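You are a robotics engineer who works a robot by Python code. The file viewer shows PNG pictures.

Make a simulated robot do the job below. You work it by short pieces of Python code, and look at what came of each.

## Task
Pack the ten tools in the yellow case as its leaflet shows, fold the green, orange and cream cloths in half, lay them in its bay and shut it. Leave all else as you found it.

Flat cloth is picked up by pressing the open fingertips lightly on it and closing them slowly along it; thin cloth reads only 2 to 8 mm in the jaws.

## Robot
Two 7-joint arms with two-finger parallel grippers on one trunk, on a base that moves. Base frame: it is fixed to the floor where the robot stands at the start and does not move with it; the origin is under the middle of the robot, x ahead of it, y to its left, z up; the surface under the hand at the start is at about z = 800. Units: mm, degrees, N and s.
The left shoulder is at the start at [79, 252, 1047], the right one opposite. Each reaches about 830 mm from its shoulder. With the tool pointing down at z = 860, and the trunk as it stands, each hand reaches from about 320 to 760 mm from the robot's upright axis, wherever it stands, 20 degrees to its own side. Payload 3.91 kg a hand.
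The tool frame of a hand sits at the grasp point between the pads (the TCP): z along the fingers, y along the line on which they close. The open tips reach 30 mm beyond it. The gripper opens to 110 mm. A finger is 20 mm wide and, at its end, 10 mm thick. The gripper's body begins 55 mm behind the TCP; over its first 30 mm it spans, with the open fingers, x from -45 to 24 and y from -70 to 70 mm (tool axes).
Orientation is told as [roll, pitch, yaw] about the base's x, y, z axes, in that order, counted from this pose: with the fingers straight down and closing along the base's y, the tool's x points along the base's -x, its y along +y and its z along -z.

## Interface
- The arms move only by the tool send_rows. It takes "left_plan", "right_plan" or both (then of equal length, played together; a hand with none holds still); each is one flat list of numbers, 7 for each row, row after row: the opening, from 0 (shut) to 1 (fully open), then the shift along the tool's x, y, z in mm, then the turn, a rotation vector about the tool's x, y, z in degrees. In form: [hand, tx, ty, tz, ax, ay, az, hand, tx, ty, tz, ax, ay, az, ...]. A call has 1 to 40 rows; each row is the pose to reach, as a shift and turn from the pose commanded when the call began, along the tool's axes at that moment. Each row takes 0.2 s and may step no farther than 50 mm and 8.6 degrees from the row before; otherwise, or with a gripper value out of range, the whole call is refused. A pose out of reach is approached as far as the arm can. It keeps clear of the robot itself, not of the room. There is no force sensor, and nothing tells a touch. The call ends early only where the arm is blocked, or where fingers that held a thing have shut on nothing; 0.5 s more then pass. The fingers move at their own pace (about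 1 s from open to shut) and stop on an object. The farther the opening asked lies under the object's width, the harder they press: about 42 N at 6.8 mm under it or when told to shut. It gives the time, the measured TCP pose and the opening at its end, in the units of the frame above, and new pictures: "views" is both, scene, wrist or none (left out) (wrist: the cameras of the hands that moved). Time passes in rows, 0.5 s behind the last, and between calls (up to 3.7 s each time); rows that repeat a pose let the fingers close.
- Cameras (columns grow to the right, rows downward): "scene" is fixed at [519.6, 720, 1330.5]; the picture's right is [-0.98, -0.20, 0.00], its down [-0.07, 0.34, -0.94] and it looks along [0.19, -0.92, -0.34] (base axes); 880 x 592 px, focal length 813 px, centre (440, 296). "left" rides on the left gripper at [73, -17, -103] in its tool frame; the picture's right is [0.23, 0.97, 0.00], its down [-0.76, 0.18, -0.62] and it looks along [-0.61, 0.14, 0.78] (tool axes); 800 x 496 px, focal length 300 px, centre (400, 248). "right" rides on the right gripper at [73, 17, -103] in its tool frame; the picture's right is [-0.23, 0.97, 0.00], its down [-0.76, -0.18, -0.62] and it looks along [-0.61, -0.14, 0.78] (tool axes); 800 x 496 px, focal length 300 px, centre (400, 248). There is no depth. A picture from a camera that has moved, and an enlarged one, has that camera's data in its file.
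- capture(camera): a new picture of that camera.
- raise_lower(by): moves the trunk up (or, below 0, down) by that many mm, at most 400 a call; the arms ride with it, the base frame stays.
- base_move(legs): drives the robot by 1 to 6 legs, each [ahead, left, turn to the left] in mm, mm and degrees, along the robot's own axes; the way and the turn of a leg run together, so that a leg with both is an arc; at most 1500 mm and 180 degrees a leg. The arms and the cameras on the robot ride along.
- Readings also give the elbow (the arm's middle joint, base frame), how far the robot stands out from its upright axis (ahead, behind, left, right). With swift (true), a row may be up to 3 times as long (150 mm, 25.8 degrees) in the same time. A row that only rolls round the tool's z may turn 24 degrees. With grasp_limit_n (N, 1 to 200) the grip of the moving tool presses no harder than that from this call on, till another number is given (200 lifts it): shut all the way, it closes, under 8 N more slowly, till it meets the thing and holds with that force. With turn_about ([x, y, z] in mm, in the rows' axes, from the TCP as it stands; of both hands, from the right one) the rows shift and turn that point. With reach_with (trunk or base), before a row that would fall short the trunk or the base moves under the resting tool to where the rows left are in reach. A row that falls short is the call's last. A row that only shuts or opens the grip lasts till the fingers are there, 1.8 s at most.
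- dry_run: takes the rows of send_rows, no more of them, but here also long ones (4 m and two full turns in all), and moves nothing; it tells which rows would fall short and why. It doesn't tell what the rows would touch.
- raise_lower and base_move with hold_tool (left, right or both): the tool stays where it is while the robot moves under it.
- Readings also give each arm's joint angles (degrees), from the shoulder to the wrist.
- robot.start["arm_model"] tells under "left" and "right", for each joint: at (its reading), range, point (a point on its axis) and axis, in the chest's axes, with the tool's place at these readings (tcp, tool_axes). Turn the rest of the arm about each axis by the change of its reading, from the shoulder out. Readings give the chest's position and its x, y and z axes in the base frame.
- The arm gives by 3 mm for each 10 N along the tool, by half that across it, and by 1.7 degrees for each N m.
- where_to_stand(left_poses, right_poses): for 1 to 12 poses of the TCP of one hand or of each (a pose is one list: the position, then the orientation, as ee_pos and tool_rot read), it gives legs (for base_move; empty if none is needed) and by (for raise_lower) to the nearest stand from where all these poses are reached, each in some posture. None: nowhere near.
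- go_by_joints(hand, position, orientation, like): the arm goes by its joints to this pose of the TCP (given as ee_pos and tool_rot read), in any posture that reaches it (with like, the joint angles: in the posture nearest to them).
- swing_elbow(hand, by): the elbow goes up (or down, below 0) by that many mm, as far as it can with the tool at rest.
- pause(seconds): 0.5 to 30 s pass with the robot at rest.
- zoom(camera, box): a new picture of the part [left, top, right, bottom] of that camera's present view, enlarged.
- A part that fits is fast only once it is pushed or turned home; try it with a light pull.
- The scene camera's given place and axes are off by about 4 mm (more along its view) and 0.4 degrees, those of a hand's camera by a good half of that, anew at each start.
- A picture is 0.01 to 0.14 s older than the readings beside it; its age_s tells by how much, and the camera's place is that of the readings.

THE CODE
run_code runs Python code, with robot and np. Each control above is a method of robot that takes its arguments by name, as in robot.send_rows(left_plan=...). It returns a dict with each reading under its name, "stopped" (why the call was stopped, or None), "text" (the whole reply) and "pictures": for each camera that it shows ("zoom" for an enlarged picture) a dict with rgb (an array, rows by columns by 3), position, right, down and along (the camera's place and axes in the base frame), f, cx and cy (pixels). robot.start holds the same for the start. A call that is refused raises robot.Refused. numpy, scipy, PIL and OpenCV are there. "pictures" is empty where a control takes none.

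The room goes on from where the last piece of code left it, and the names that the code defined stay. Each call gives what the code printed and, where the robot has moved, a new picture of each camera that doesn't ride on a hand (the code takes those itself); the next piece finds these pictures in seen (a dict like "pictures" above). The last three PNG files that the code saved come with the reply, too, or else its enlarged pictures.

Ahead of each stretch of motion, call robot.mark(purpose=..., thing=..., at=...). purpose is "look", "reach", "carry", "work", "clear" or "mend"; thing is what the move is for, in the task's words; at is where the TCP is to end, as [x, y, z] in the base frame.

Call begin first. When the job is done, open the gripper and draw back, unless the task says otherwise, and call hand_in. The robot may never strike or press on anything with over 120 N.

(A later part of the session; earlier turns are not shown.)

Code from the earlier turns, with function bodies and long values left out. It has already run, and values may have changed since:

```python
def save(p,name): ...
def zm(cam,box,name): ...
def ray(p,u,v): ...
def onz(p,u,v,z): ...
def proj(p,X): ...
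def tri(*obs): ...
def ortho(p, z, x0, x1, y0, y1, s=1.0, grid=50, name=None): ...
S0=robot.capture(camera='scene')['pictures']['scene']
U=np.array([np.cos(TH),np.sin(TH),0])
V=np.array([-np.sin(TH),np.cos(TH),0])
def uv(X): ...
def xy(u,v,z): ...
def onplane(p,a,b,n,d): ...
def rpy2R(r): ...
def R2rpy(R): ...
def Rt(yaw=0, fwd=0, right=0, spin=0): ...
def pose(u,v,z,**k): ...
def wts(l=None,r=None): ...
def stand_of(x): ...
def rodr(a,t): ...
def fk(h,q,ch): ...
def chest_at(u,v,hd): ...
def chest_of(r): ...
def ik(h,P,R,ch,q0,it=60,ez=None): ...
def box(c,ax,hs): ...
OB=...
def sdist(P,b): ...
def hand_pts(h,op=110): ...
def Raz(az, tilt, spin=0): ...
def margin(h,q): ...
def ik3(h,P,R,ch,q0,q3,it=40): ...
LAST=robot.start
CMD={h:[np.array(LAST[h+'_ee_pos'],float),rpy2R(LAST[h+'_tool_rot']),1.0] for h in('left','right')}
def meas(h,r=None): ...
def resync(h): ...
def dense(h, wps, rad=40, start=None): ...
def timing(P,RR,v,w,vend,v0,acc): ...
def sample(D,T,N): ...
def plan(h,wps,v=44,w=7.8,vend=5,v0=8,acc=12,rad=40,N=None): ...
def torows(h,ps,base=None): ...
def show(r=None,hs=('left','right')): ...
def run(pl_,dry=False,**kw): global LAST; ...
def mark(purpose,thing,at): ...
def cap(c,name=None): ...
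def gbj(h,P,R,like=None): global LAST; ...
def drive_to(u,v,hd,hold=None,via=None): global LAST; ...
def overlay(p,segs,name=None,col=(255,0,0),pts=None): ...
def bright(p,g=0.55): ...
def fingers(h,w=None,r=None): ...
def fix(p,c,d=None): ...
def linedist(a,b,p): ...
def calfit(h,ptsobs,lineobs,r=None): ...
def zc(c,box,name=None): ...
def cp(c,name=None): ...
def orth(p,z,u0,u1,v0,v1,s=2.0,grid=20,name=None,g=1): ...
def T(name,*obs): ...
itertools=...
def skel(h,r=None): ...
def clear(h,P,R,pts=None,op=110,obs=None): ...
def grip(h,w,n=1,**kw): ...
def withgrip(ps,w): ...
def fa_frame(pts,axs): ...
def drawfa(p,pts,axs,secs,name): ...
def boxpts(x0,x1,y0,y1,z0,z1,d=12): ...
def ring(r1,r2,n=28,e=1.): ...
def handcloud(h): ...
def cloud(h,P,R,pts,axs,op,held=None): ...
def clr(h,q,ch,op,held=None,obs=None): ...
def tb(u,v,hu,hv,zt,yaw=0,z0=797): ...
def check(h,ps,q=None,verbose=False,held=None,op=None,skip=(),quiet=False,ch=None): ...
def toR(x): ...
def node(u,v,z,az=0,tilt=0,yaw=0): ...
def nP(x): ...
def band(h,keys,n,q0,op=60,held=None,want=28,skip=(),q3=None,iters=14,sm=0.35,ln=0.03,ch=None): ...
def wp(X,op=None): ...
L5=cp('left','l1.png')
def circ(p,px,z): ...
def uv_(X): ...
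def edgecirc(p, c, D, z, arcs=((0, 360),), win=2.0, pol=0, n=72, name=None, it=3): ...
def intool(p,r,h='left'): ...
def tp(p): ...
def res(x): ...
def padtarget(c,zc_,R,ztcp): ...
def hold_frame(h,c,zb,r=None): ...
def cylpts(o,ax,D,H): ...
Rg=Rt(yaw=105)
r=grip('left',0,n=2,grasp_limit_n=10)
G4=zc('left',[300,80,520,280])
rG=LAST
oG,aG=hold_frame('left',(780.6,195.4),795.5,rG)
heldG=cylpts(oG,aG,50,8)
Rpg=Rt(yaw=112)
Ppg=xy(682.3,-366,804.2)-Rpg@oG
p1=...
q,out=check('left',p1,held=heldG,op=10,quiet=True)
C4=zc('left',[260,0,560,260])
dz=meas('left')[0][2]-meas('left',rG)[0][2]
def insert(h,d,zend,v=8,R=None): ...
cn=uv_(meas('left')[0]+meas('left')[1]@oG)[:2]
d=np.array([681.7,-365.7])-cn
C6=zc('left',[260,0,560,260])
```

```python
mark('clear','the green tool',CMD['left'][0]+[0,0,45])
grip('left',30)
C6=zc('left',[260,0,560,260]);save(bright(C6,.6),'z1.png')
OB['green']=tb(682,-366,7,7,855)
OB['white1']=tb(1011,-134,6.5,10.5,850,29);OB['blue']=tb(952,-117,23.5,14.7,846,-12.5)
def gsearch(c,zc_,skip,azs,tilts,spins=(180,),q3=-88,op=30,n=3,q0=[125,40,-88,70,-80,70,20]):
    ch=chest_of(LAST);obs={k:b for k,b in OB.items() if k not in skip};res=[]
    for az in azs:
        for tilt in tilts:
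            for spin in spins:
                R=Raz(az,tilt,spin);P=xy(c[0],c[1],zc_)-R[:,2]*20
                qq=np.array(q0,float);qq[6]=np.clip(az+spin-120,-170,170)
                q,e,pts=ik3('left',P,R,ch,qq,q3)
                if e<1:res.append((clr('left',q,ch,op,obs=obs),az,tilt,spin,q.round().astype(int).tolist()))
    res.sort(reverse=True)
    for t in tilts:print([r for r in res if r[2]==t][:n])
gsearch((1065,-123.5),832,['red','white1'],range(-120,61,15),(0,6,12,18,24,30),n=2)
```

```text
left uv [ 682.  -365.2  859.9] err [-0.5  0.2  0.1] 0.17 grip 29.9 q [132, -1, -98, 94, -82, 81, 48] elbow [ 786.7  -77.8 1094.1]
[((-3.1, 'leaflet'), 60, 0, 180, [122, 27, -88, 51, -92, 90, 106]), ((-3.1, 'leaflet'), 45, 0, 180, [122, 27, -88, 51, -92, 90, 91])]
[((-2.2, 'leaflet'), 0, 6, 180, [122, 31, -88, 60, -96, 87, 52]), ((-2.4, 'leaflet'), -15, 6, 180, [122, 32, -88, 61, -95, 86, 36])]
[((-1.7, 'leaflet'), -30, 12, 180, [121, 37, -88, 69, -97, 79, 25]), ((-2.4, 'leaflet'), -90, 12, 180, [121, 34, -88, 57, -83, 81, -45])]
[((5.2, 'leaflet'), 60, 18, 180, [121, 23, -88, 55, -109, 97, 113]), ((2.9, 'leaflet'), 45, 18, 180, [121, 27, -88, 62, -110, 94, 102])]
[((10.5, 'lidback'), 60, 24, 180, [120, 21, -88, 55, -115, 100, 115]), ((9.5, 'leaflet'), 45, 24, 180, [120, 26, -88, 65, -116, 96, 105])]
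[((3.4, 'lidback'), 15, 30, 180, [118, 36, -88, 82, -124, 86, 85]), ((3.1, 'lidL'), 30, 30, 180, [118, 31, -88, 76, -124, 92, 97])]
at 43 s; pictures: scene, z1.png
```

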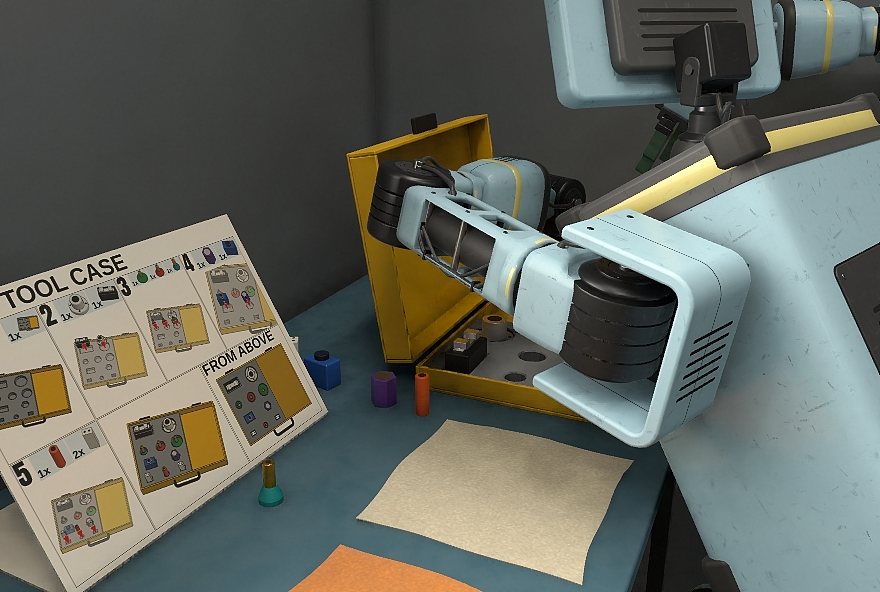

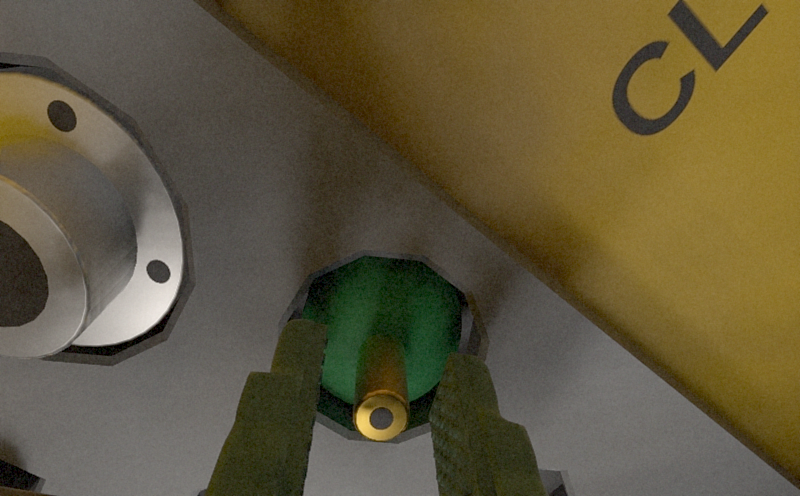

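```python
for q3 in (-110,-125,-140):
    print(q3);gsearch((1065,-123.5),832,['red','white1'],range(-120,91,15),(0,8,16,24,32),n=2,q3=q3,q0=[135,25,q3,70,-50,60,20])
```

```text
-110
[((-3.7, 'leaflet'), -75, 0, 180, [131, 26, -110, 51, -74, 82, -30]), ((-3.7, 'leaflet'), -90, 0, 180, [131, 26, -110, 51, -74, 82, -45])]
[((-1.8, 'leaflet'), 45, 8, 180, [131, 26, -110, 57, -83, 82, 97]), ((-2.1, 'leaflet'), -30, 8, 180, [132, 32, -110, 64, -79, 73, 22])]
[((14.6, 'leaflet'), 90, 16, 180, [128, 15, -110, 37, -84, 94, 133]), ((10.9, 'leaflet'), 75, 16, 180, [129, 19, -110, 47, -87, 90, 124])]
[((9.7, 'lidback'), 75, 24, 180, [128, 15, -110, 43, -93, 94, 125]), ((8.7, 'lidback'), 60, 24, 180, [130, 20, -110, 55, -96, 90, 117])]
[((8.9, 'leaflet'), -15, 32, 180, [132, 43, -110, 90, -112, 59, 64]), ((6.0, 'lidback'), 0, 32, 180, [132, 39, -110, 88, -115, 67, 80])]
-125
[((-3.8, 'leaflet'), 90, 0, 180, [136, 23, -125, 51, -61, 76, 132]), ((-3.8, 'leaflet'), 75, 0, 180, [136, 23, -125, 51, -61, 76, 117])]
[((2.0, 'leaflet'), 90, 8, 180, [135, 18, -125, 45, -65, 82, 133]), ((0.8, 'leaflet'), 45, 8, 180, [138, 23, -125, 57, -70, 75, 95])]
[((20.4, 'leaflet'), 90, 16, 180, [132, 13, -125, 37, -70, 89, 132]), ((18.0, 'leaflet'), 75, 16, 180, [135, 16, -125, 47, -73, 84, 123])]
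[((15.7, 'lidback'), 15, 24, 180, [141, 29, -125, 78, -94, 66, 87]), ((7.2, 'leaflet'), 0, 24, 180, [142, 33, -125, 81, -94, 60, 73])]
[((16.0, 'leaflet'), -15, 32, 180, [142, 39, -125, 90, -106, 51, 67]), ((5.1, 'lidback'), 0, 32, 180, [142, 35, -125, 88, -108, 59, 84])]
-140
[((-3.7, 'leaflet'), 90, 0, 180, [141, 19, -140, 51, -47, 71, 128]), ((-3.7, 'leaflet'), 75, 0, 180, [141, 19, -140, 51, -47, 71, 113])]
[((7.4, 'leaflet'), 60, 8, 180, [142, 17, -140, 53, -55, 71, 105]), ((6.6, 'leaflet'), 75, 8, 180, [140, 16, -140, 49, -53, 74, 117])]
[((18.4, 'lidback'), 90, 16, 180, [135, 9, -140, 37, -56, 84, 130]), ((17.6, 'lidback'), 30, 16, 180, [146, 20, -140, 66, -68, 63, 88])]
[((15.9, 'leaflet'), 0, 24, 180, [149, 27, -140, 81, -84, 50, 72]), ((14.4, 'leaflet'), -15, 24, 180, [150, 31, -140, 83, -81, 45, 55])]
[((17.6, 'leaflet'), -15, 32, 180, [150, 33, -140, 90, -99, 41, 70]), ((4.6, 'lidback'), 0, 32, 180, [150, 29, -140, 88, -100, 49, 87])]
at 43 s; pictures: none, as the robot has not moved
```

```python
for q3 in (-120,-132,-142):
    print('red',q3);gsearch((1065,-123.5),832,['red','white1'],range(-20,91,10),(17,20,23,27),n=2,q3=q3,q0=[135,25,q3,70,-50,60,20])
for q3 in (-90,-120,-135):
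    print('blue',q3);gsearch((952,-117),826,['red','white1','blue'],(-102.5,-12.5,77.5),(0,8,16,24),n=3,q3=q3,op=45,q0=[135,25,q3,70,-50,60,20])
    print('white',q3);gsearch((1011,-134),834,['red','white1','blue'],(-60.6,29.4,119.4),(0,8,16,24),n=3,q3=q3,op=40,q0=[135,25,q3,70,-50,60,20])
```

```text
red -120
[((20.9, 'leaflet'), 90, 17, 180, [130, 13, -120, 36, -75, 91, 132]), ((19.1, 'leaflet'), 80, 17, 180, [132, 15, -120, 43, -77, 88, 127])]
[((16.8, 'lidback'), 90, 20, 180, [129, 10, -120, 32, -77, 94, 131]), ((16.8, 'lidback'), 80, 20, 180, [131, 14, -120, 41, -79, 90, 127])]
[((13.2, 'lidback'), 20, 23, 180, [138, 29, -120, 75, -95, 70, 90]), ((8.9, 'lidback'), 80, 23, 180, [130, 12, -120, 39, -82, 92, 127])]
[((11.8, 'lidback'), 10, 27, 180, [138, 33, -120, 82, -102, 67, 86]), ((10.0, 'lidL'), 20, 27, 180, [138, 30, -120, 78, -101, 71, 94])]
red -132
[((19.6, 'lidback'), 90, 17, 180, [133, 11, -132, 36, -64, 88, 131]), ((18.6, 'lidback'), 80, 17, 180, [135, 13, -132, 43, -66, 84, 125])]
[((15.6, 'lidback'), 20, 20, 180, [144, 25, -132, 73, -82, 64, 86]), ((13.3, 'lidback'), 90, 20, 180, [132, 8, -132, 32, -66, 90, 130])]
[((14.7, 'leaflet'), 10, 23, 180, [145, 28, -132, 78, -88, 59, 81]), ((9.3, 'leaflet'), -10, 23, 180, [146, 33, -132, 82, -87, 52, 60])]
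[((14.8, 'leaflet'), 0, 27, 180, [146, 31, -132, 84, -95, 55, 77]), ((14.4, 'leaflet'), -10, 27, 180, [146, 34, -132, 85, -94, 50, 67])]
red -142
[((15.7, 'leaflet'), 20, 17, 180, [148, 21, -142, 70, -69, 58, 80]), ((15.6, 'lidback'), 90, 17, 180, [135, 8, -142, 36, -54, 85, 129])]
[((16.7, 'leaflet'), 10, 20, 180, [149, 23, -142, 75, -74, 54, 75]), ((12.5, 'leaflet'), -10, 20, 180, [150, 27, -142, 79, -73, 48, 54])]
[((16.8, 'leaflet'), -10, 23, 180, [151, 28, -142, 82, -79, 46, 59]), ((16.1, 'leaflet'), 0, 23, 180, [150, 26, -142, 80, -80, 49, 70])]
[((19.8, 'leaflet'), -10, 27, 180, [151, 29, -142, 85, -87, 44, 67]), ((15.6, 'lidback'), 0, 27, 180, [151, 27, -142, 84, -88, 48, 78])]
blue -90
[((7.0, 'lidback'), -12.5, 0, 180, [122, 42, -90, 90, -91, 89, 58]), ((7.0, 'lidback'), -102.5, 0, 180, [122, 42, -90, 90, -91, 89, -32]), ((-3.5, 'leaflet'), 77.5, 0, 180, [122, 42, -90, 90, -91, 89, 148])]
[((15.3, 'leaflet'), -102.5, 8, 180, [122, 46, -90, 91, -86, 82, -35]), ((0.1, 'lidL'), -12.5, 8, 180, [122, 45, -90, 97, -98, 85, 63]), ((-2.9, 'lidback'), 77.5, 8, 180, [122, 38, -90, 88, -95, 96, 150])]
[((-2.1, 'leaflet'), -102.5, 16, 180, [121, 50, -90, 92, -81, 76, -39]), ((-2.4, 'lidback'), -12.5, 16, 180, [121, 47, -90, 104, -107, 82, 68]), ((-3.8, 'lidback'), 77.5, 16, 180, [121, 34, -90, 86, -99, 103, 151])]
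[((-4.0, 'lidback'), 77.5, 24, 180, [120, 30, -90, 83, -104, 109, 152]), ((-4.0, 'lidback'), -12.5, 24, 180, [119, 50, -90, 111, -116, 81, 73]), ((-4.0, 'leaflet'), -102.5, 24, 180, [120, 53, -90, 92, -76, 70, -45])]
white -90
[((-2.8, 'leaflet'), 29.4, 0, 180, [123, 34, -90, 70, -90, 90, 89]), ((-2.8, 'leaflet'), -60.6, 0, 180, [123, 34, -90, 70, -90, 90, -1])]
[((8.3, 'leaflet'), 29.4, 8, 180, [123, 34, -90, 77, -98, 90, 94]), ((-4.0, 'leaflet'), -60.6, 8, 180, [123, 39, -90, 78, -90, 82, 1])]
[((12.8, 'leaflet'), 119.4, 16, 180, [122, 21, -90, 51, -93, 105, 171]), ((-1.6, 'leaflet'), -60.6, 16, 180, [122, 45, -90, 85, -91, 73, 2]), ((-3.3, 'lidback'), 29.4, 16, 180, [122, 34, -90, 82, -107, 92, 99])]
[((15.7, 'lidback'), 119.4, 24, 180, [121, 13, -90, 36, -97, 111, 164]), ((-1.3, 'leaflet'), -60.6, 24, 180, [121, 49, -90, 90, -93, 64, 3]), ((-3.8, 'lidback'), 29.4, 24, 180, [121, 33, -90, 86, -115, 94, 104])]
blue -120
[((7.4, 'lidback'), -102.5, 0, 180, [142, 38, -120, 90, -75, 72, -35]), ((7.3, 'lidback'), -12.5, 0, 180, [142, 38, -120, 90, -75, 72, 55]), ((-3.5, 'leaflet'), 77.5, 0, 180, [142, 38, -120, 90, -75, 72, 145])]
[((17.2, 'leaflet'), -102.5, 8, 180, [142, 42, -120, 91, -71, 67, -39]), ((0.3, 'lidL'), -12.5, 8, 180, [143, 41, -120, 97, -84, 68, 63]), ((-2.9, 'lidback'), 77.5, 8, 180, [141, 34, -120, 88, -78, 78, 149])]
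[((-1.9, 'leaflet'), -102.5, 16, 180, [141, 46, -120, 92, -66, 61, -44]), ((-2.4, 'lidback'), -12.5, 16, 180, [143, 43, -120, 104, -95, 65, 72]), ((-3.6, 'lidback'), 77.5, 16, 180, [140, 29, -120, 86, -81, 84, 151])]
[((-3.0, 'leaflet'), -102.5, 24, 180, [140, 49, -120, 92, -60, 56, -51]), ((-3.3, 'lidback'), 77.5, 24, 180, [139, 25, -120, 83, -83, 91, 153]), ((-4.0, 'lidback'), -12.5, 24, 180, [142, 45, -120, 111, -108, 64, 80])]
white -120
[((4.0, 'leaflet'), 29.4, 0, 180, [139, 30, -120, 70, -69, 75, 86]), ((4.0, 'leaflet'), -60.6, 0, 180, [139, 30, -120, 71, -69, 75, -4])]
[((17.8, 'lidback'), 29.4, 8, 180, [140, 30, -120, 77, -78, 74, 94]), ((4.6, 'leaflet'), -60.6, 8, 180, [140, 36, -120, 78, -71, 66, -2])]
[((21.3, 'lidback'), 119.4, 16, 180, [134, 18, -120, 51, -68, 93, 169]), ((-0.9, 'leaflet'), -60.6, 16, 180, [141, 41, -120, 85, -74, 58, 0]), ((-3.4, 'lidback'), 29.4, 16, 180, [140, 30, -120, 82, -88, 75, 101])]
[((9.5, 'lidback'), 119.4, 24, 180, [130, 10, -120, 36, -69, 102, 163]), ((-2.5, 'leaflet'), -60.6, 24, 180, [141, 46, -120, 90, -78, 49, 2]), ((-2.9, 'lidL'), 29.4, 24, 180, [140, 29, -120, 86, -97, 77, 109])]
blue -135
[((8.5, 'lidback'), -12.5, 0, 180, [151, 32, -135, 90, -64, 63, 52]), ((8.4, 'lidback'), -102.5, 0, 180, [151, 32, -135, 90, -64, 63, -38]), ((-3.5, 'leaflet'), 77.5, 0, 180, [151, 32, -135, 90, -64, 63, 142])]
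[((17.6, 'leaflet'), -102.5, 8, 180, [151, 37, -135, 91, -60, 58, -43]), ((-0.5, 'lidL'), -12.5, 8, 180, [152, 35, -135, 97, -75, 58, 61]), ((-1.9, 'lidback'), 77.5, 8, 180, [150, 28, -135, 88, -67, 69, 145])]
[((1.0, 'leaflet'), -102.5, 16, 180, [150, 41, -135, 92, -55, 53, -49]), ((-2.4, 'lidback'), -12.5, 16, 180, [153, 37, -135, 104, -88, 55, 72]), ((-4.0, 'lidback'), 77.5, 16, 180, [149, 23, -135, 86, -70, 74, 148])]
[((-3.5, 'leaflet'), -102.5, 24, 180, [149, 45, -135, 92, -48, 49, -57]), ((-3.7, 'lidback'), 77.5, 24, 180, [147, 19, -135, 83, -72, 80, 150]), ((-4.0, 'lidback'), -12.5, 24, 180, [153, 39, -135, 111, -103, 54, 84])]
white -135
[((12.5, 'leaflet'), 29.4, 0, 180, [146, 25, -135, 70, -56, 67, 82]), ((12.5, 'leaflet'), -60.6, 0, 180, [146, 25, -135, 71, -57, 67, -8])]
[((20.9, 'leaflet'), 119.4, 8, 180, [143, 20, -135, 62, -55, 77, 169]), ((14.3, 'leaflet'), -60.6, 8, 180, [148, 31, -135, 78, -59, 58, -6]), ((9.1, 'lidback'), 29.4, 8, 180, [148, 25, -135, 77, -66, 65, 91])]
[((14.9, 'lidback'), 119.4, 16, 180, [139, 14, -135, 51, -54, 87, 166]), ((1.9, 'leaflet'), -60.6, 16, 180, [149, 36, -135, 85, -63, 49, -4]), ((-2.8, 'lidback'), 29.4, 16, 180, [148, 24, -135, 82, -77, 65, 100])]
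[((5.2, 'lidback'), 119.4, 24, 180, [133, 8, -135, 36, -55, 98, 161]), ((-3.0, 'leaflet'), -60.6, 24, 180, [150, 41, -135, 90, -67, 41, -2]), ((-3.2, 'lidback'), 29.4, 24, 180, [149, 23, -135, 86, -86, 66, 109])]
at 43 s; pictures: none, as the robot has not moved
```

```python
Rr_=Raz(82,17,180);Pr_=xy(1065,-123.5,832)-Rr_[:,2]*20;g_r=node(*uv_(Pr_),82,17,262);print(g_r)
W1=node(745,-190,1030,0,3,165)
ch=chest_of(LAST)
qW,e,pts=ik3('left',*nP(W1),ch,[150,25,-110,110,-60,70,90],-108);print(qW.round(),e,uv(pts[3]))
keys=[W1,node(800,-90,1090,20,5,195),node(920,-80,1110,60,8,230),node(1040,-130,1050,82,12,255),node(1065,-145,960,82,17,262),g_r+[0,-6,45,0,0,0]]
X3=band('left',keys,17,qW,op=32,iters=30,want=28,skip=['red']);print(X3.round())
sv=list(CMD['left']);CMD['left']=[*nP(W1),30/110]
p1=plan('left',wp(X3[1:],32),v=42,rad=15)
q=check('left',p1,q=qW,verbose=True,skip=['red']);check('left',[(Pr_,Rr_,.3)],q=q,skip=['red','white1'])
CMD['left']=sv
```

```text
[1064.18619446 -129.29052727  851.12609512    2.36594272  -16.83455717  262.        ]
[ 167.   29. -108.  114.  -56.   81.   84.] 0.00024743112580621093 [ 756.5  116.2 1251.9]
[[ 745. -190. 1030.    3.   -0.  165.]
 [ 749. -170. 1046.    4.    0.  176.]
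 [ 760. -150. 1063.    5.    1.  185.]
 [ 779. -133. 1080.    4.    1.  193.]
 [ 805. -117. 1097.    4.    1.  200.]
 [ 836. -104. 1110.    3.    1.  207.]
 [ 872.  -95. 1118.    1.    0.  214.]
 [ 908.  -89. 1124.   -0.   -0.  219.]
 [ 943.  -85. 1127.   -1.   -1.  224.]
 [ 974.  -85. 1125.   -1.   -2.  227.]
 [1001.  -87. 1118.   -1.   -3.  229.]
 [1024.  -91. 1104.   -1.   -5.  230.]
 [1043.  -96. 1082.   -1.   -7.  231.]
 [1057. -103. 1049.   -1.   -9.  233.]
 [1067. -112. 1007.   -1.  -12.  238.]
 [1069. -123.  955.    0.  -14.  247.]
 [1064. -135.  896.    2.  -17.  262.]]
0 [ 745.9 -185.2 1033.6] (22.1, 'lidT') 0.0 [ 168   29 -108  114  -56   81   86] [ 754.   121.5 1254. ]
1 [ 747.5 -176.4 1040.4] (23.9, 'lidL') 0.0 [ 169   31 -108  115  -55   82   90] [ 750.9  131.2 1255.6]
2 [ 752.8 -163.  1051.5] (26.3, 'lidL') 0.0 [ 169   34 -107  115  -56   85   96] [ 751.   146.3 1251.1]
3 [ 764.5 -146.8 1066.4] (35.7, 'lidL') 0.0 [ 169   37 -105  114  -56   88  101] [ 750.6  163.5 1245. ]
4 [ 783.9 -130.3 1083. ] (49.6, 'lidT') 0.0 [ 169   40 -104  112  -56   92  105] [ 749.8  178.7 1238.9]
5 [ 811.3 -114.8 1099.1] (23.7, 'lidT') 0.0 [ 169   41 -105  106  -57   96  106] [ 749.2  188.1 1234.3]
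6 [ 846.1 -101.9 1112. ] (25.1, 'lidL') 0.0 [ 169   42 -107   99  -57   99  106] [ 750.4  188.2 1232.6]
7 [ 885.   -92.7 1120.5] (30.9, 'lidL') 0.0 [ 167   40 -109   89  -57  101  105] [ 755.6  177.7 1231.4]
8 [ 925.3  -87.1 1125.3] (41.8, 'lidback') 0.0 [ 165   37 -110   78  -58  104  103] [ 763.2  157.8 1230.2]
9 [ 966.1  -85.  1125.4] (63.0, 'lidback') 0.0 [ 163   32 -112   66  -60  106   99] [ 772.4  128.9 1226.8]
10 [1005.5  -87.5 1115.5] (51.9, 'leaflet') 0.0 [ 158   26 -114   52  -63  107   94] [ 782.8   91.  1216.8]
11 [1036.3  -94.1 1090. ] (28.7, 'leaflet') 0.0 [ 153   20 -116   40  -65  107   88] [ 792.7   51.1 1197.1]
12 [1054.8 -102.2 1054.6] (31.7, 'leaflet') 0.0 [ 148   16 -118   32  -67  106   87] [ 799.6   22.2 1173.4]
13 [1064.5 -110.4 1015.7] (32.2, 'leaflet') 0.0 [ 144   14 -119   30  -68  103   90] [ 804.6    7.5 1152.2]
14 [1068.2 -118.6  975.8] (34.5, 'lidback') 0.0 [ 141   13 -121   32  -69  100   99] [ 808.8    3.3 1135.4]
15 [1068.1 -125.8  941.3] (19.7, 'leaflet') 0.0 [ 139   13 -122   35  -70   96  109] [ 811.8    1.9 1122.6]
16 [1066.1 -130.6  918.5] (15.1, 'leaflet') 0.0 [ 138   13 -123   38  -71   94  118] [ 813.5    2.2 1115.5]
17 [1064.8 -133.7  903.5] (12.9, 'lidback') 0.0 [ 137   13 -124   39  -71   92  123] [ 814.3    0.5 1109.8]
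18 [1064.2 -135.3  896.1] (12.0, 'lidback') 0.0 [ 136   13 -124   39  -71   91  126] [ 814.6   -0.8 1106.7]
rows 19 min clear ((12.0, 'lidback'), 18) max err 0.0 min margin 1 end q [136, 13, -124, 39, -71, 91, 126] elbow [ 814.6   -0.8 1106.7]
rows 1 min clear ((21.8, 'lidback'), 0) max err 0.0 min margin 22 end q [133, 14, -125, 42, -72, 87, 127] elbow [ 819.1    5.4 1087.1]
at 43 s; pictures: none, as the robot has not moved
```

```python
def trial(h,start,q,wps,**k):
    sv=list(CMD[h]);CMD[h]=list(start)
    try:p=plan(h,wps,**k)
    finally:CMD[h]=sv
    return p
hov_r=g_r+[0,0,42,0,0,0]
for W1,keys in [(node(745,-150,960,0,5,190),[node(800,-80,980,0,10,215),node(900,-90,1010,20,12,230),node(1020,-120,1000,70,12,250)]),
                (node(745,-150,960,0,5,165),[node(820,-90,990,0,12,175),node(920,-90,1010,0,15,185),node(1030,-130,990,50,15,225)])]:
    qW,e,pts=ik3('left',*nP(W1),ch,[150,25,-110,110,-60,70,90],-112)
    X3=band('left',[W1]+keys+[hov_r],16,qW,op=32,iters=35,want=26,skip=['red']);print(qW.round());print(X3.round())
    p1=trial('left',[*nP(W1),30/110],qW,wp(X3[1:],32),v=42,rad=15)
    q,out=check('left',p1,q=qW,quiet=True,skip=['red']);print([(o[0][0],o[3]) for o in out]);check('left',[(Pr_,Rr_,.3)],q=q,skip=['red','white1'])
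    globals()['X3_%d'%W1[5]]=(W1,qW,X3)
```

```text
[ 162.   35. -112.  127.  -68.   76.  115.]
[[ 745. -150.  960.    5.   -0.  190.]
 [ 764. -124.  958.    6.    3.  196.]
 [ 785. -100.  958.    7.    5.  202.]
 [ 808.  -81.  960.    8.    7.  209.]
 [ 834.  -69.  962.    8.    8.  218.]
 [ 862.  -65.  964.    7.    8.  228.]
 [ 891.  -68.  965.    5.    8.  238.]
 [ 919.  -77.  964.    4.    7.  249.]
 [ 946.  -90.  961.    1.    5.  261.]
 [ 971. -107.  955.   -1.    4.  271.]
 [ 995. -124.  947.   -3.    1.  282.]
 [1016. -140.  936.   -4.   -1.  290.]
 [1034. -151.  923.   -5.   -4.  292.]
 [1050. -150.  910.   -5.   -7.  287.]
 [1059. -142.  899.   -3.  -11.  277.]
 [1064. -129.  893.    2.  -17.  262.]]
[(41.6, 7), (50.0, 7), (23.8, 6), (26.9, 5), (23.6, 5), (30.3, 6), (34.9, 7), (38.9, 8), (36.0, 9), (32.7, 11), (27.9, 13), (25.3, 15), (16.8, 17), (33.5, 16), (24.5, 14), (23.8, 21), (23.2, 20), (20.5, 19), (17.0, 18), (14.8, 17), (13.8, 17)]
rows 1 min clear ((20.1, 'lidback'), 0) max err 0.0 min margin 17 end q [135, 13, -130, 42, -67, 85, 127] elbow [ 817.1    0.9 1093.7]
[ 162.   35. -112.  127.  -68.   76.   90.]
[[ 745. -150.  960.    5.   -0.  165.]
 [ 764. -123.  957.   10.    5.  169.]
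 [ 786. -101.  956.   13.    8.  170.]
 [ 812.  -84.  958.   15.   10.  171.]
 [ 841.  -73.  963.   14.   11.  172.]
 [ 870.  -66.  971.   13.   11.  174.]
 [ 898.  -65.  981.   10.   10.  178.]
 [ 926.  -68.  990.    7.    8.  184.]
 [ 952.  -77.  997.    3.    5.  191.]
 [ 975.  -89.  998.    1.    1.  198.]
 [ 996. -103.  994.   -1.   -2.  205.]
 [1014. -114.  983.   -3.   -6.  213.]
 [1031. -122.  966.   -4.   -9.  222.]
 [1046. -125.  943.   -4.  -11.  232.]
 [1057. -126.  918.   -2.  -13.  245.]
 [1064. -129.  893.    2.  -17.  262.]]
[(18.1, 7), (23.0, 6), (44.2, 5), (31.4, 5), (28.8, 6), (30.7, 7), (20.5, 9), (24.9, 11), (26.1, 13), (24.4, 16), (24.2, 19), (23.5, 21), (27.4, 21), (29.1, 20), (25.1, 18), (16.2, 17), (15.3, 15), (13.6, 15), (12.5, 14)]
rows 1 min clear ((19.3, 'lidback'), 0) max err 0.0 min margin 13 end q [135, 12, -134, 42, -64, 84, 126] elbow [ 815.9   -1.9 1097.2]
at 43 s; pictures: none, as the robot has not moved
```

```python
def jcheck(h,qa,qb,op,n=14,held=None,skip=()):
    ch=chest_of(LAST);obs={k:b for k,b in OB.items() if k not in skip}
    o=[(clr(h,qa+(qb-qa)*t,ch,op,held,obs),uv(fk(h,qa+(qb-qa)*t,ch)[0]).round().tolist()) for t in np.linspace(0,1,n)];return o
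W1=node(752,-140,960,10,6,166);qW,e,pts=ik3('left',*nP(W1),ch,[150,25,-110,110,-60,70,90],-110);print(qW.round())
p0=plan('left',[(CMD['left'][0]+xy(0,4,70),Rt(yaw=116),30)],v=30,vend=12)
q=check('left',p0,skip=['green'])
o=jcheck('left',q,qW,30);print(o)
```

```text
[ 160.   37. -110.  127.  -70.   79.   91.]
rows 4 min clear ((36.1, 'flange'), 0) max err 0.0 min margin 23 end q [138, 1, -93, 93, -75, 87, 50] elbow [ 783.1  -69.7 1130.8]
[((45.0, 'green'), [683.0, -361.0, 930.0]), ((47.6, 'green'), [695.0, -346.0, 933.0]), ((50.8, 'lidL'), [706.0, -330.0, 936.0]), ((55.4, 'lidL'), [717.0, -313.0, 940.0]), ((52.2, 'black'), [726.0, -296.0, 943.0]), ((53.4, 'lidL'), [734.0, -278.0, 946.0]), ((52.1, 'lidL'), [741.0, -261.0, 949.0]), ((50.4, 'lidT'), [746.0, -243.0, 951.0]), ((44.5, 'lidT'), [750.0, -226.0, 954.0]), ((40.1, 'lidT'), [753.0, -208.0, 956.0]), ((37.0, 'lidT'), [755.0, -190.0, 958.0]), ((16.1, 'lidL'), [755.0, -173.0, 959.0]), ((7.4, 'lidL'), [754.0, -156.0, 960.0]), ((15.2, 'lidL'), [752.0, -140.0, 960.0])]
at 43 s; pictures: none, as the robot has not moved
```

```python
W1=node(735,-135,960,6,6,158);qW,e,pts=ik3('left',*nP(W1),ch,[150,25,-110,110,-60,70,90],-110);print(qW.round())
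o=jcheck('left',q,qW,30,n=24);print(min(o))
Rr_=Raz(80,16,180);Pr_=xy(1065,-123.5,832)-Rr_[:,2]*20;g_r=node(*uv_(Pr_),80,16,260);hov_r=g_r+[0,1,38,0,0,0]
X3=band('left',[W1]+list(X3_165[2][2:-1])+[hov_r],17,qW,op=30,iters=30,want=27,skip=['red']);print(X3.round())
p1=trial('left',[*nP(W1),30/110],qW,wp(X3[1:],28),v=42,rad=15)
q2,out=check('left',p1,q=qW,quiet=True,skip=['red']);print([(o[0][0],o[3]) for o in out]);check('left',[(Pr_,Rr_,.26)],q=q2,skip=['red'])
assert min(o)[0][0]>20
run({'left':p0})
mark('reach','the red tool',Pr_)
gbj('left',*nP(W1),qW)
```

```text
[ 162.   38. -110.  130.  -69.   78.   86.]
((22.1, 'lidL'), [739.0, -154.0, 960.0])
[[ 735. -135.  960.    6.   -1.  158.]
 [ 757. -114.  963.    7.    3.  165.]
 [ 781.  -97.  966.    8.    6.  172.]
 [ 807.  -82.  971.    7.    9.  177.]
 [ 833.  -71.  977.    7.   10.  181.]
 [ 860.  -64.  984.    6.   10.  186.]
 [ 887.  -61.  990.    4.    9.  189.]
 [ 913.  -64.  996.    2.    8.  193.]
 [ 938.  -70. 1000.    1.    5.  197.]
 [ 960.  -81. 1001.   -1.    1.  201.]
 [ 980.  -93.  999.   -2.   -3.  205.]
 [ 999. -105.  992.   -3.   -6.  209.]
 [1015. -115.  979.   -4.   -9.  215.]
 [1031. -122.  961.   -5.  -11.  223.]
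 [1044. -125.  939.   -4.  -12.  232.]
 [1056. -126.  914.   -2.  -14.  244.]
 [1064. -128.  889.    3.  -16.  260.]]
[(28.5, 8), (24.2, 8), (46.6, 7), (34.9, 7), (29.9, 7), (30.6, 9), (22.7, 10), (26.5, 13), (27.5, 16), (25.2, 20), (24.9, 18), (29.2, 18), (29.3, 20), (25.1, 21), (18.1, 19), (14.6, 18), (15.9, 17), (16.9, 17)]
rows 1 min clear ((11.9, 'white1'), 0) max err 0.0 min margin 17 end q [135, 14, -130, 44, -67, 84, 125] elbow [ 818.     6.8 1097.3]
left uv [ 681.6 -360.7  930.4] err [-0.9  0.7  0.6] 0.28 grip 29.9 q [138, 0, -93, 93, -76, 87, 51] elbow [ 783.3  -70.4 1130. ]
left uv [ 735.4 -135.   960.1] err [ 0.4 -0.1  0.1] 0.2 grip 29.9 q [158, 39, -106, 130, -71, 81, 87] elbow [ 781.9  160.4 1198.3]
at 46 s; pictures: scene
```

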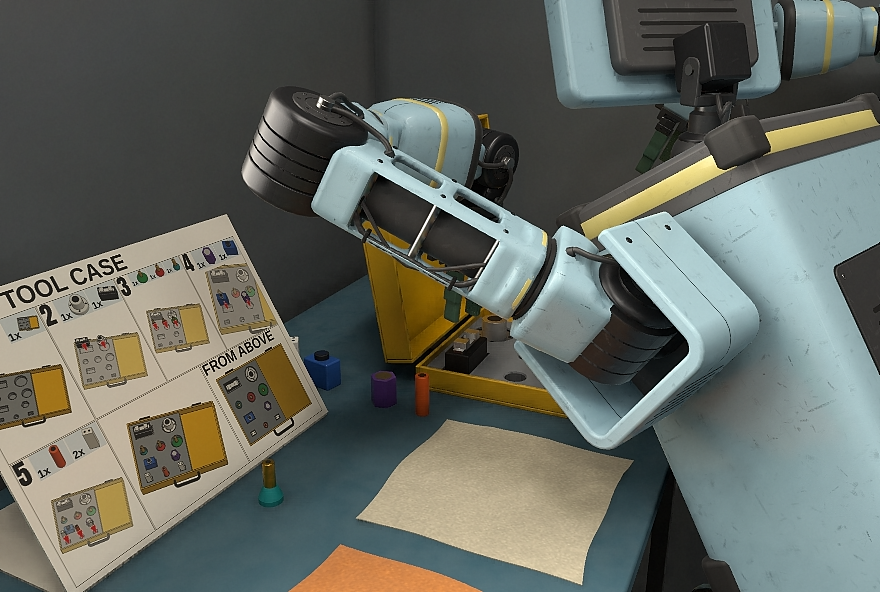

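```python
p1=plan('left',wp(X3[1:13],28),v=42,rad=15,vend=12)
q,out=check('left',p1,quiet=True,skip=['red']);print([(o[0][0],o[3]) for o in out],q.round())
assert min(out)[0][0]>15
run({'left':p1})
L7=cp('left');save(bright(L7,.6),'l1.png')
```

```text
[(28.8, 12), (24.1, 12), (41.0, 11), (42.0, 11), (27.0, 11), (31.5, 12), (26.3, 13), (26.3, 15), (27.9, 17), (26.1, 19), (25.4, 18), (26.6, 17)] [ 147.   25. -117.   57.  -66.   98.   85.]
left uv [1016.2 -114.8  978.6] err [ 0.8 -0.1  0. ] 0.31 grip 29.9 q [143, 26, -109, 57, -72, 102, 86] elbow [ 815.2   75.6 1145.2]
at 49 s; pictures: scene, l1.png
```

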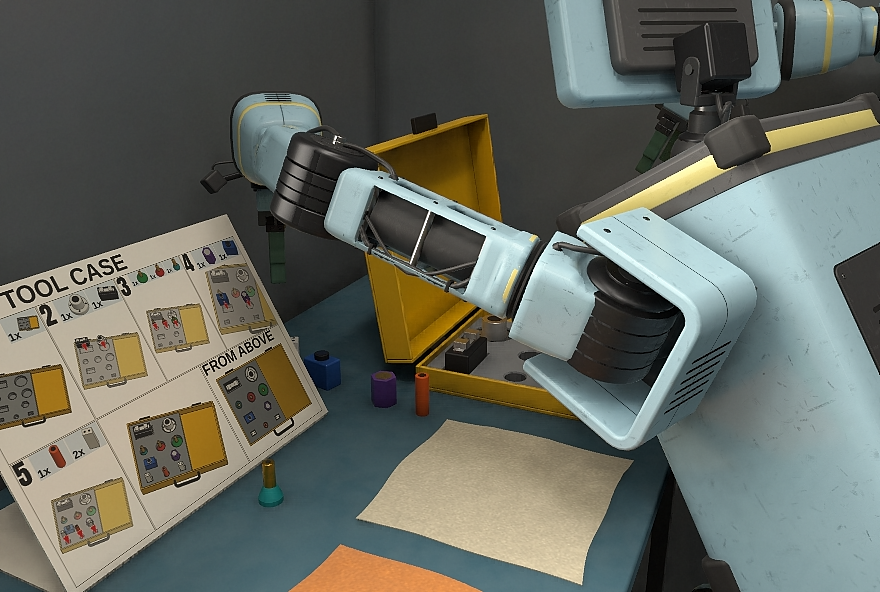

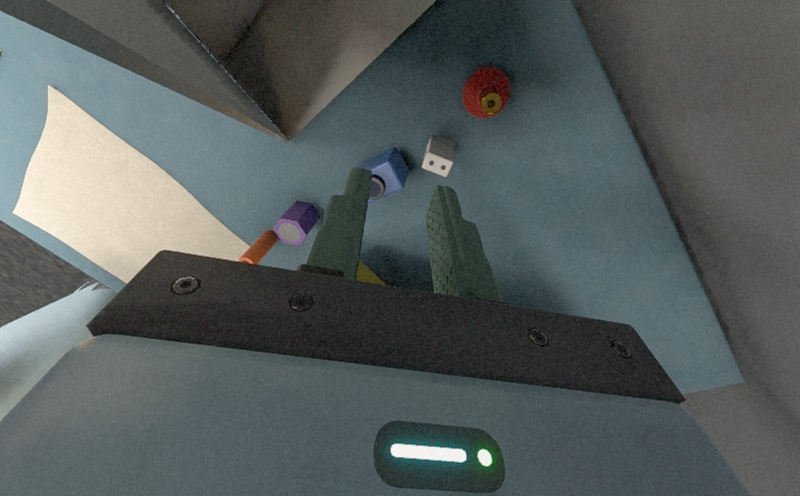

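```python
orth(L7,800,820,1160,-640,60,1.6,grid=50,name='a.png',g=.5)
orth(S0,800,820,1160,-640,60,1.6,grid=50,name='b.png',g=.6)
orth(fix(L5,'left',np.zeros(6)),800,820,1160,-640,60,1.6,grid=50,name='c.png',g=.5)
p1=plan('left',wp(X3[13:],28),v=30,rad=15,v0=8)
q,out=check('left',p1,quiet=True,skip=['red']);print([(o[0],o[3]) for o in out],q.round());check('left',[(Pr_,Rr_,.26)],q=q,skip=['red','white1'])
for q3 in (-112,-118):print(clr('left',ik3('left',Pr_,Rr_,ch,q,q3)[0],ch,28,obs={k:OB[k] for k in('leaflet','lidback')}))
```

```text
[((24.9, 'leaflet'), 13), ((27.4, 'leaflet'), 14), ((29.4, 'leaflet'), 15), ((25.4, 'leaflet'), 17), ((22.1, 'leaflet'), 19), ((14.7, 'leaflet'), 21), ((15.6, 'leaflet'), 22), ((16.9, 'leaflet'), 23)] [ 135.   17. -117.   44.  -78.   92.  126.]
rows 1 min clear ((15.4, 'leaflet'), 0) max err 0.0 min margin 26 end q [131, 16, -117, 44, -79, 89, 127] elbow [ 822.3   17.  1080.2]
(12.5, 'leaflet')
(15.8, 'leaflet')
at 49 s; pictures: a.png, b.png, c.png
```

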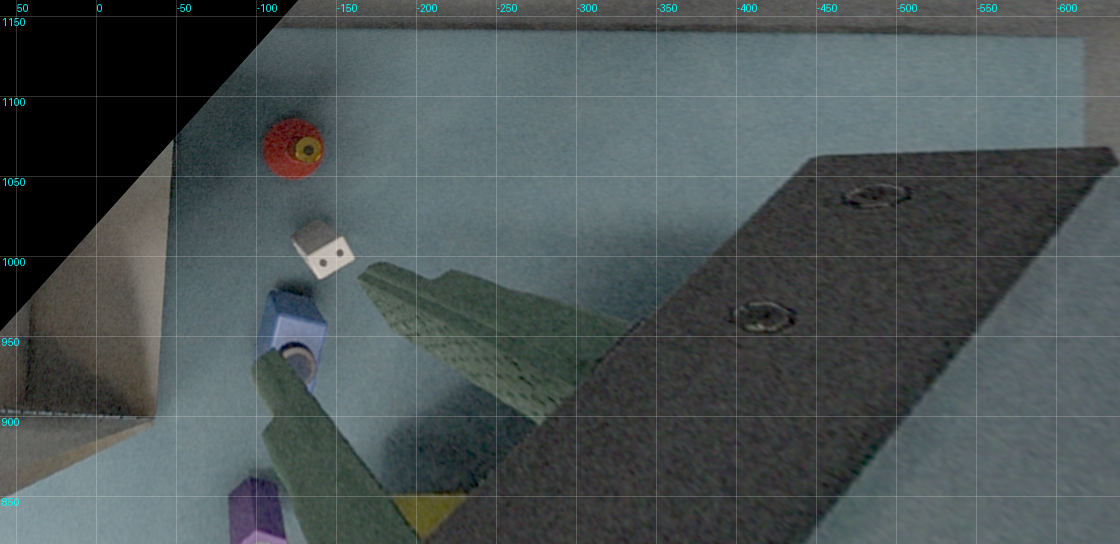

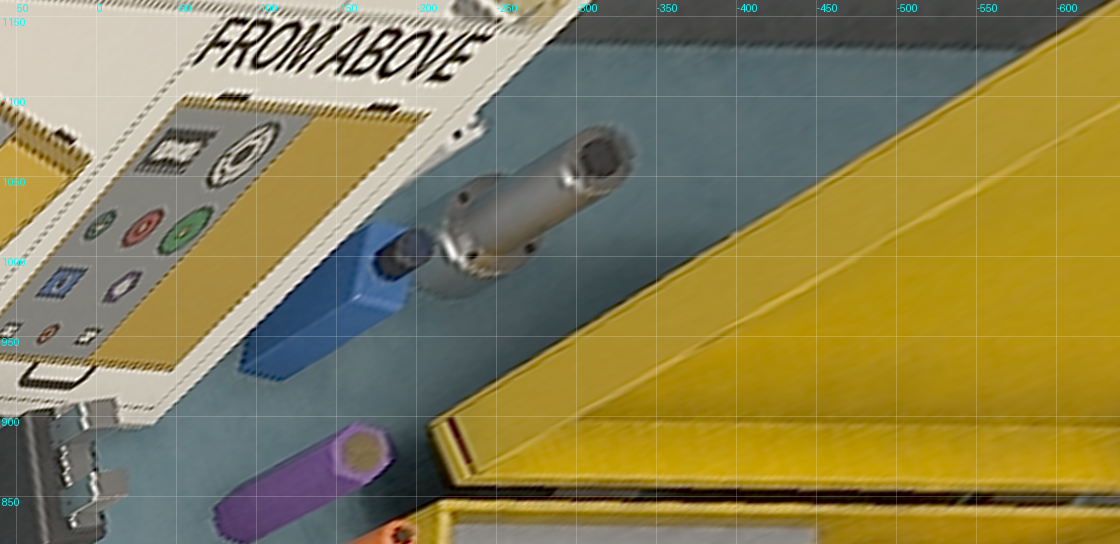

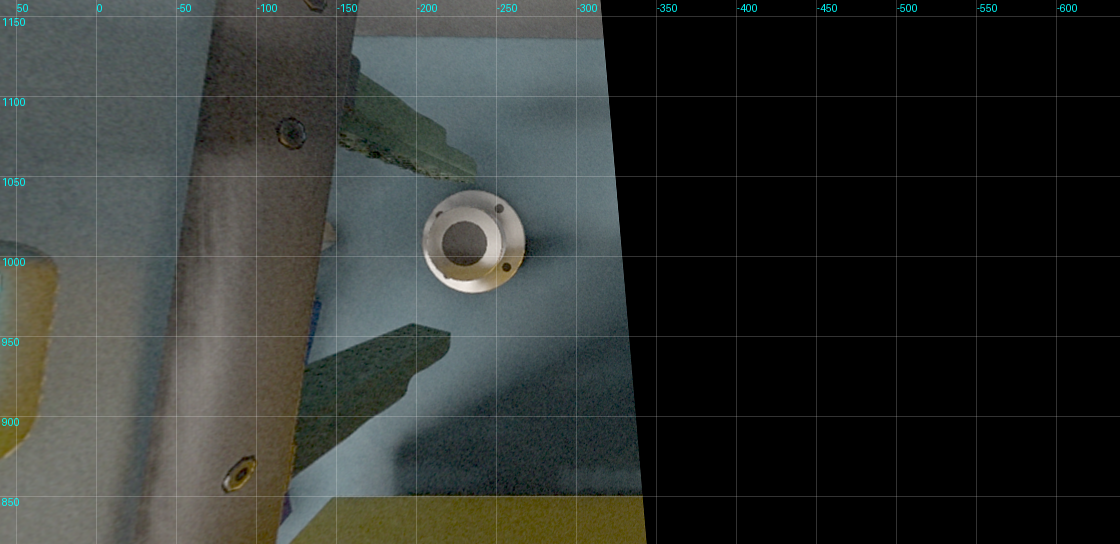

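```python
b0=xy(897,-36,798);e2=xy(1045,-46.5,1060)-b0;Ll=np.linalg.norm(e2);e2/=Ll;e1=U*0.075+V*0.997;e1-=e2*(e1@e2);e1/=np.linalg.norm(e1)
OB['leaflet']=box(b0+e1*215+e2*Ll/2,[e1,e2,np.cross(e1,e2)],[215,Ll/2,4])
def edges(k):
    c,A,hs=OB[k];cs=[c+A@(hs*np.array(s)) for s in itertools.product((-1,1),repeat=3)]
    return [np.linspace(cs[i],cs[i^j],30) for i in range(8) for j in(1,2,4) if i^j>i]
def ov_front(p,segs):
    o=[]
    for s in segs:
        s=np.array(s);m=(s-p['position'])@p['along']>15
        if m.sum()>1:o.append(s[m])
    return o
overlay(bright(L7,.6),ov_front(L7,edges('leaflet')),'a.png')
gsearch((1065,-123.5),832,['red','white1'],range(60,101,10),(16,18,20,22),n=3,q3=-116,q0=[135,25,-116,50,-70,80,20])
```

```text
[((16.6, 'leaflet'), 100, 16, 180, [128, 11, -116, 29, -76, 94, 138]), ((14.8, 'leaflet'), 90, 16, 180, [130, 14, -116, 37, -78, 92, 133]), ((13.7, 'leaflet'), 80, 16, 180, [131, 17, -116, 44, -80, 89, 127])]
[((21.2, 'lidback'), 100, 18, 180, [127, 8, -116, 24, -78, 96, 136]), ((20.2, 'leaflet'), 90, 18, 180, [129, 12, -116, 35, -80, 93, 132]), ((18.5, 'leaflet'), 80, 18, 180, [131, 15, -116, 42, -82, 90, 127])]
[((17.7, 'lidback'), 90, 20, 180, [128, 11, -116, 32, -81, 95, 131]), ((17.7, 'lidback'), 80, 20, 180, [130, 14, -116, 41, -83, 91, 127]), ((16.7, 'lidback'), 70, 20, 180, [131, 17, -116, 49, -85, 88, 122])]
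[((14.0, 'lidback'), 80, 22, 180, [130, 13, -116, 40, -85, 93, 127]), ((12.6, 'lidback'), 90, 22, 180, [127, 9, -116, 29, -82, 96, 130]), ((12.4, 'lidback'), 70, 22, 180, [131, 16, -116, 48, -87, 89, 122])]
at 49 s; pictures: a.png
```

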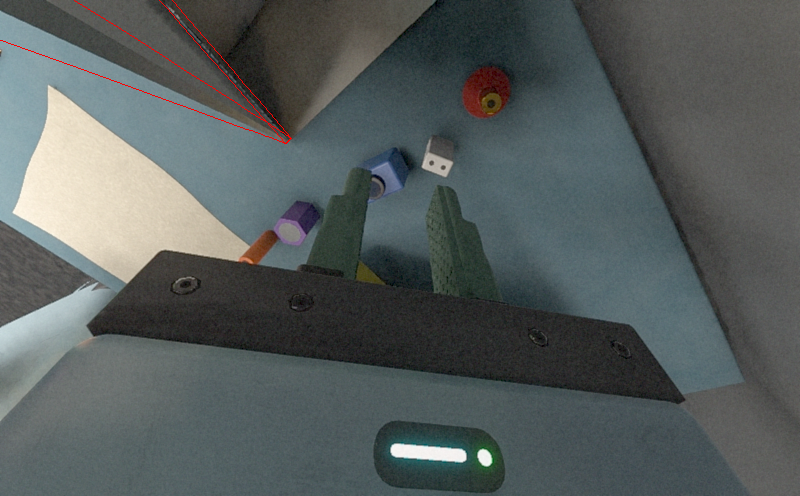

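```python
cr=uv_(onz(L7,490.5,102.5,845))[:2];print(cr)
Rr_=Raz(84,18.3,180);Pr_=xy(cr[0],cr[1],832)-Rr_[:,2]*20;g_r=node(*uv_(Pr_),84,18.3,264);hov_r=g_r+[0,5,34,0,0,0]
q0=np.array(LAST['left_joint angles'])
X4=band('left',[X3[12],X3[14],hov_r],8,q0,op=30,iters=25,want=26,skip=['red']);print(X4.round())
p1=plan('left',wp(X4[1:],28),v=30,rad=15,v0=8)
q,out=check('left',p1,quiet=True,skip=['red']);print([(o[0],o[3]) for o in out],q.round());check('left',[(Pr_,Rr_,.26)],q=q,skip=['red','white1']);print(run({'left':p1+[(Pr_,Rr_,.26)]},dry=True))
assert min(out)[0][0]>13
run({'left':p1})
L8=cp('left');save(bright(L8,.6),'l1.png')
G3=zc('left',[300,40,520,240]);save(bright(G3,.6),'z1.png')
```

```text
[1067.37107132 -122.59935439]
[[1015. -115.  979.   -4.   -9.  215.]
 [1023. -122.  965.   -5.  -11.  218.]
 [1033. -126.  951.   -5.  -12.  222.]
 [1043. -128.  936.   -6.  -13.  226.]
 [1051. -128.  921.   -5.  -14.  232.]
 [1058. -128.  908.   -4.  -15.  239.]
 [1063. -127.  896.   -2.  -17.  250.]
 [1067. -124.  885.    2.  -18.  264.]]
[((24.6, 'leaflet'), 13), ((25.9, 'leaflet'), 13), ((27.4, 'lidback'), 13), ((24.5, 'lidback'), 14), ((24.1, 'lidback'), 16), ((22.6, 'leaflet'), 17), ((16.1, 'leaflet'), 19), ((14.1, 'leaflet'), 21), ((13.9, 'leaflet'), 21)] [ 134.   14. -118.   39.  -79.   94.  128.]
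rows 1 min clear ((20.0, 'leaflet'), 0) max err 0.0 min margin 24 end q [130, 13, -118, 38, -79, 91, 128] elbow [ 819.2   -0.3 1073.4]
every row is in reach
left uv [1067.  -124.2  884.9] err [ 0.2 -0.4 -0.1] 0.25 grip 29.9 q [133, 14, -117, 39, -79, 94, 127] elbow [ 819.1    5.9 1091.2]
at 51 s; pictures: scene, l1.png, z1.png
```

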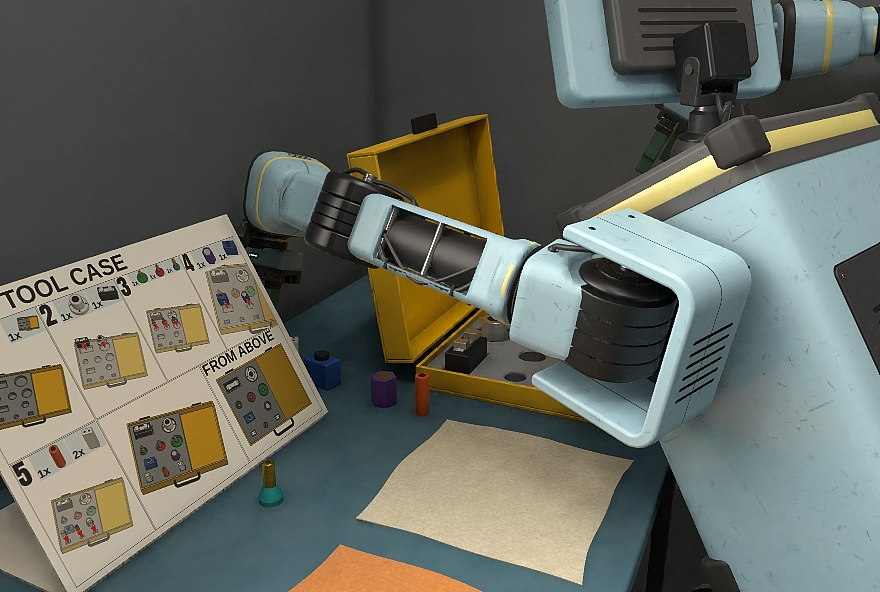

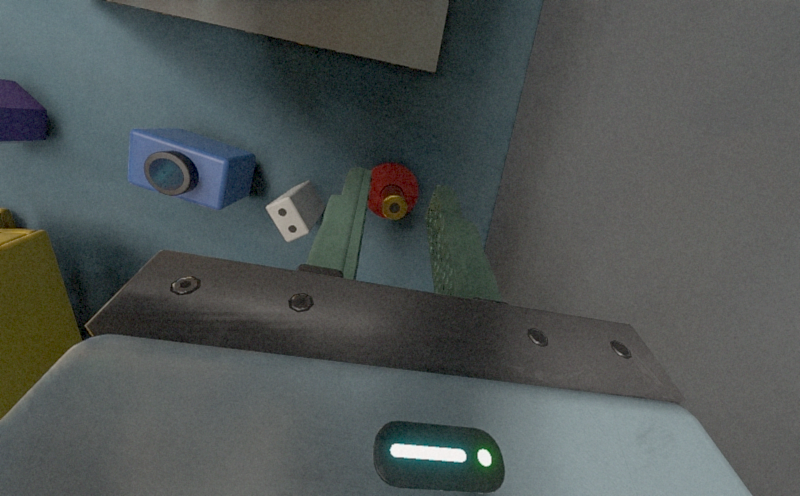

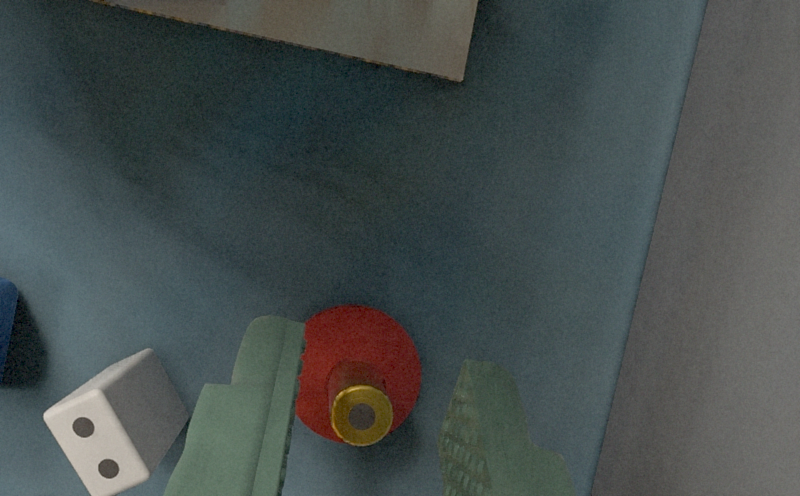

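```python
for z in (798,801,804):
    c,D,_=circ(G3,[(305,322),(358,305),(421,375),(392,432)],z);print('disc',z,edgecirc(G3,c,D,z,arcs=[(-50,130)],win=1))
for z in (842,845,848):
    c,D,_=circ(G3,[(348,416),(362,402),(376,416),(362,430)],z);print('hole',z,edgecirc(G3,c,D,z,win=1),edgecirc(G3,c,13.4,z-.5,win=1))
T('red top',(G3,362,416),(L7,490.5,102.5));T('white h',(G3,84,427),(L7,432,163))
```

```text
disc 798 (array([1066.07, -124.55]), np.float64(38.73), 0.05)
disc 801 (array([1066.02, -123.93]), np.float64(37.97), 0.08)
disc 804 (array([1065.76, -123.5 ]), np.float64(37.59), 0.07)
hole 842 (array([1066.7 , -125.39]), np.float64(6.02), 0.06) (array([1066.74, -125.37]), np.float64(13.88), 0.09)
hole 845 (array([1066.46, -124.71]), np.float64(5.92), 0.05) (array([1066.52, -124.7 ]), np.float64(13.64), 0.08)
hole 848 (array([1066.23, -124.03]), np.float64(5.79), 0.05) (array([1066.28, -124.01]), np.float64(13.37), 0.09)
red top [1067.  -124.1  842.4] [1.0, 1.0]
white h [1014.4 -126.   868.7] [0.3, 0.3]
at 51 s; pictures: none, as the robot has not moved
```

```python
Pr_=padtarget((1066.4,-124.8),834,Rr_,851.2);print(uv(Pr_))
p1=plan('left',[(Pr_+[0,0,14],Rr_,30),(Pr_,Rr_,30)],v=14,vend=3,v0=5,rad=8)
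check('left',p1,skip=['red'])
run({'left':withgrip(p1+[p1[-1]],0)},grasp_limit_n=10)
G4=zc('left',[300,80,520,280]);save(bright(G4,.6),'z1.png');rR=LAST
```

```text
[1065.8 -130.5  851.2]
rows 4 min clear ((12.4, 'white1'), 3) max err 0.0 min margin 22 end q [130, 13, -117, 38, -80, 91, 128] elbow [ 819.1   -0.6 1072.3]
left uv [1066.5 -130.8  851.3] err [ 0.6 -0.5  0.1] 0.22 grip 12.6 q [130, 13, -117, 37, -80, 92, 128] elbow [ 818.4   -1.7 1071. ]
at 54 s; pictures: scene, z1.png
```

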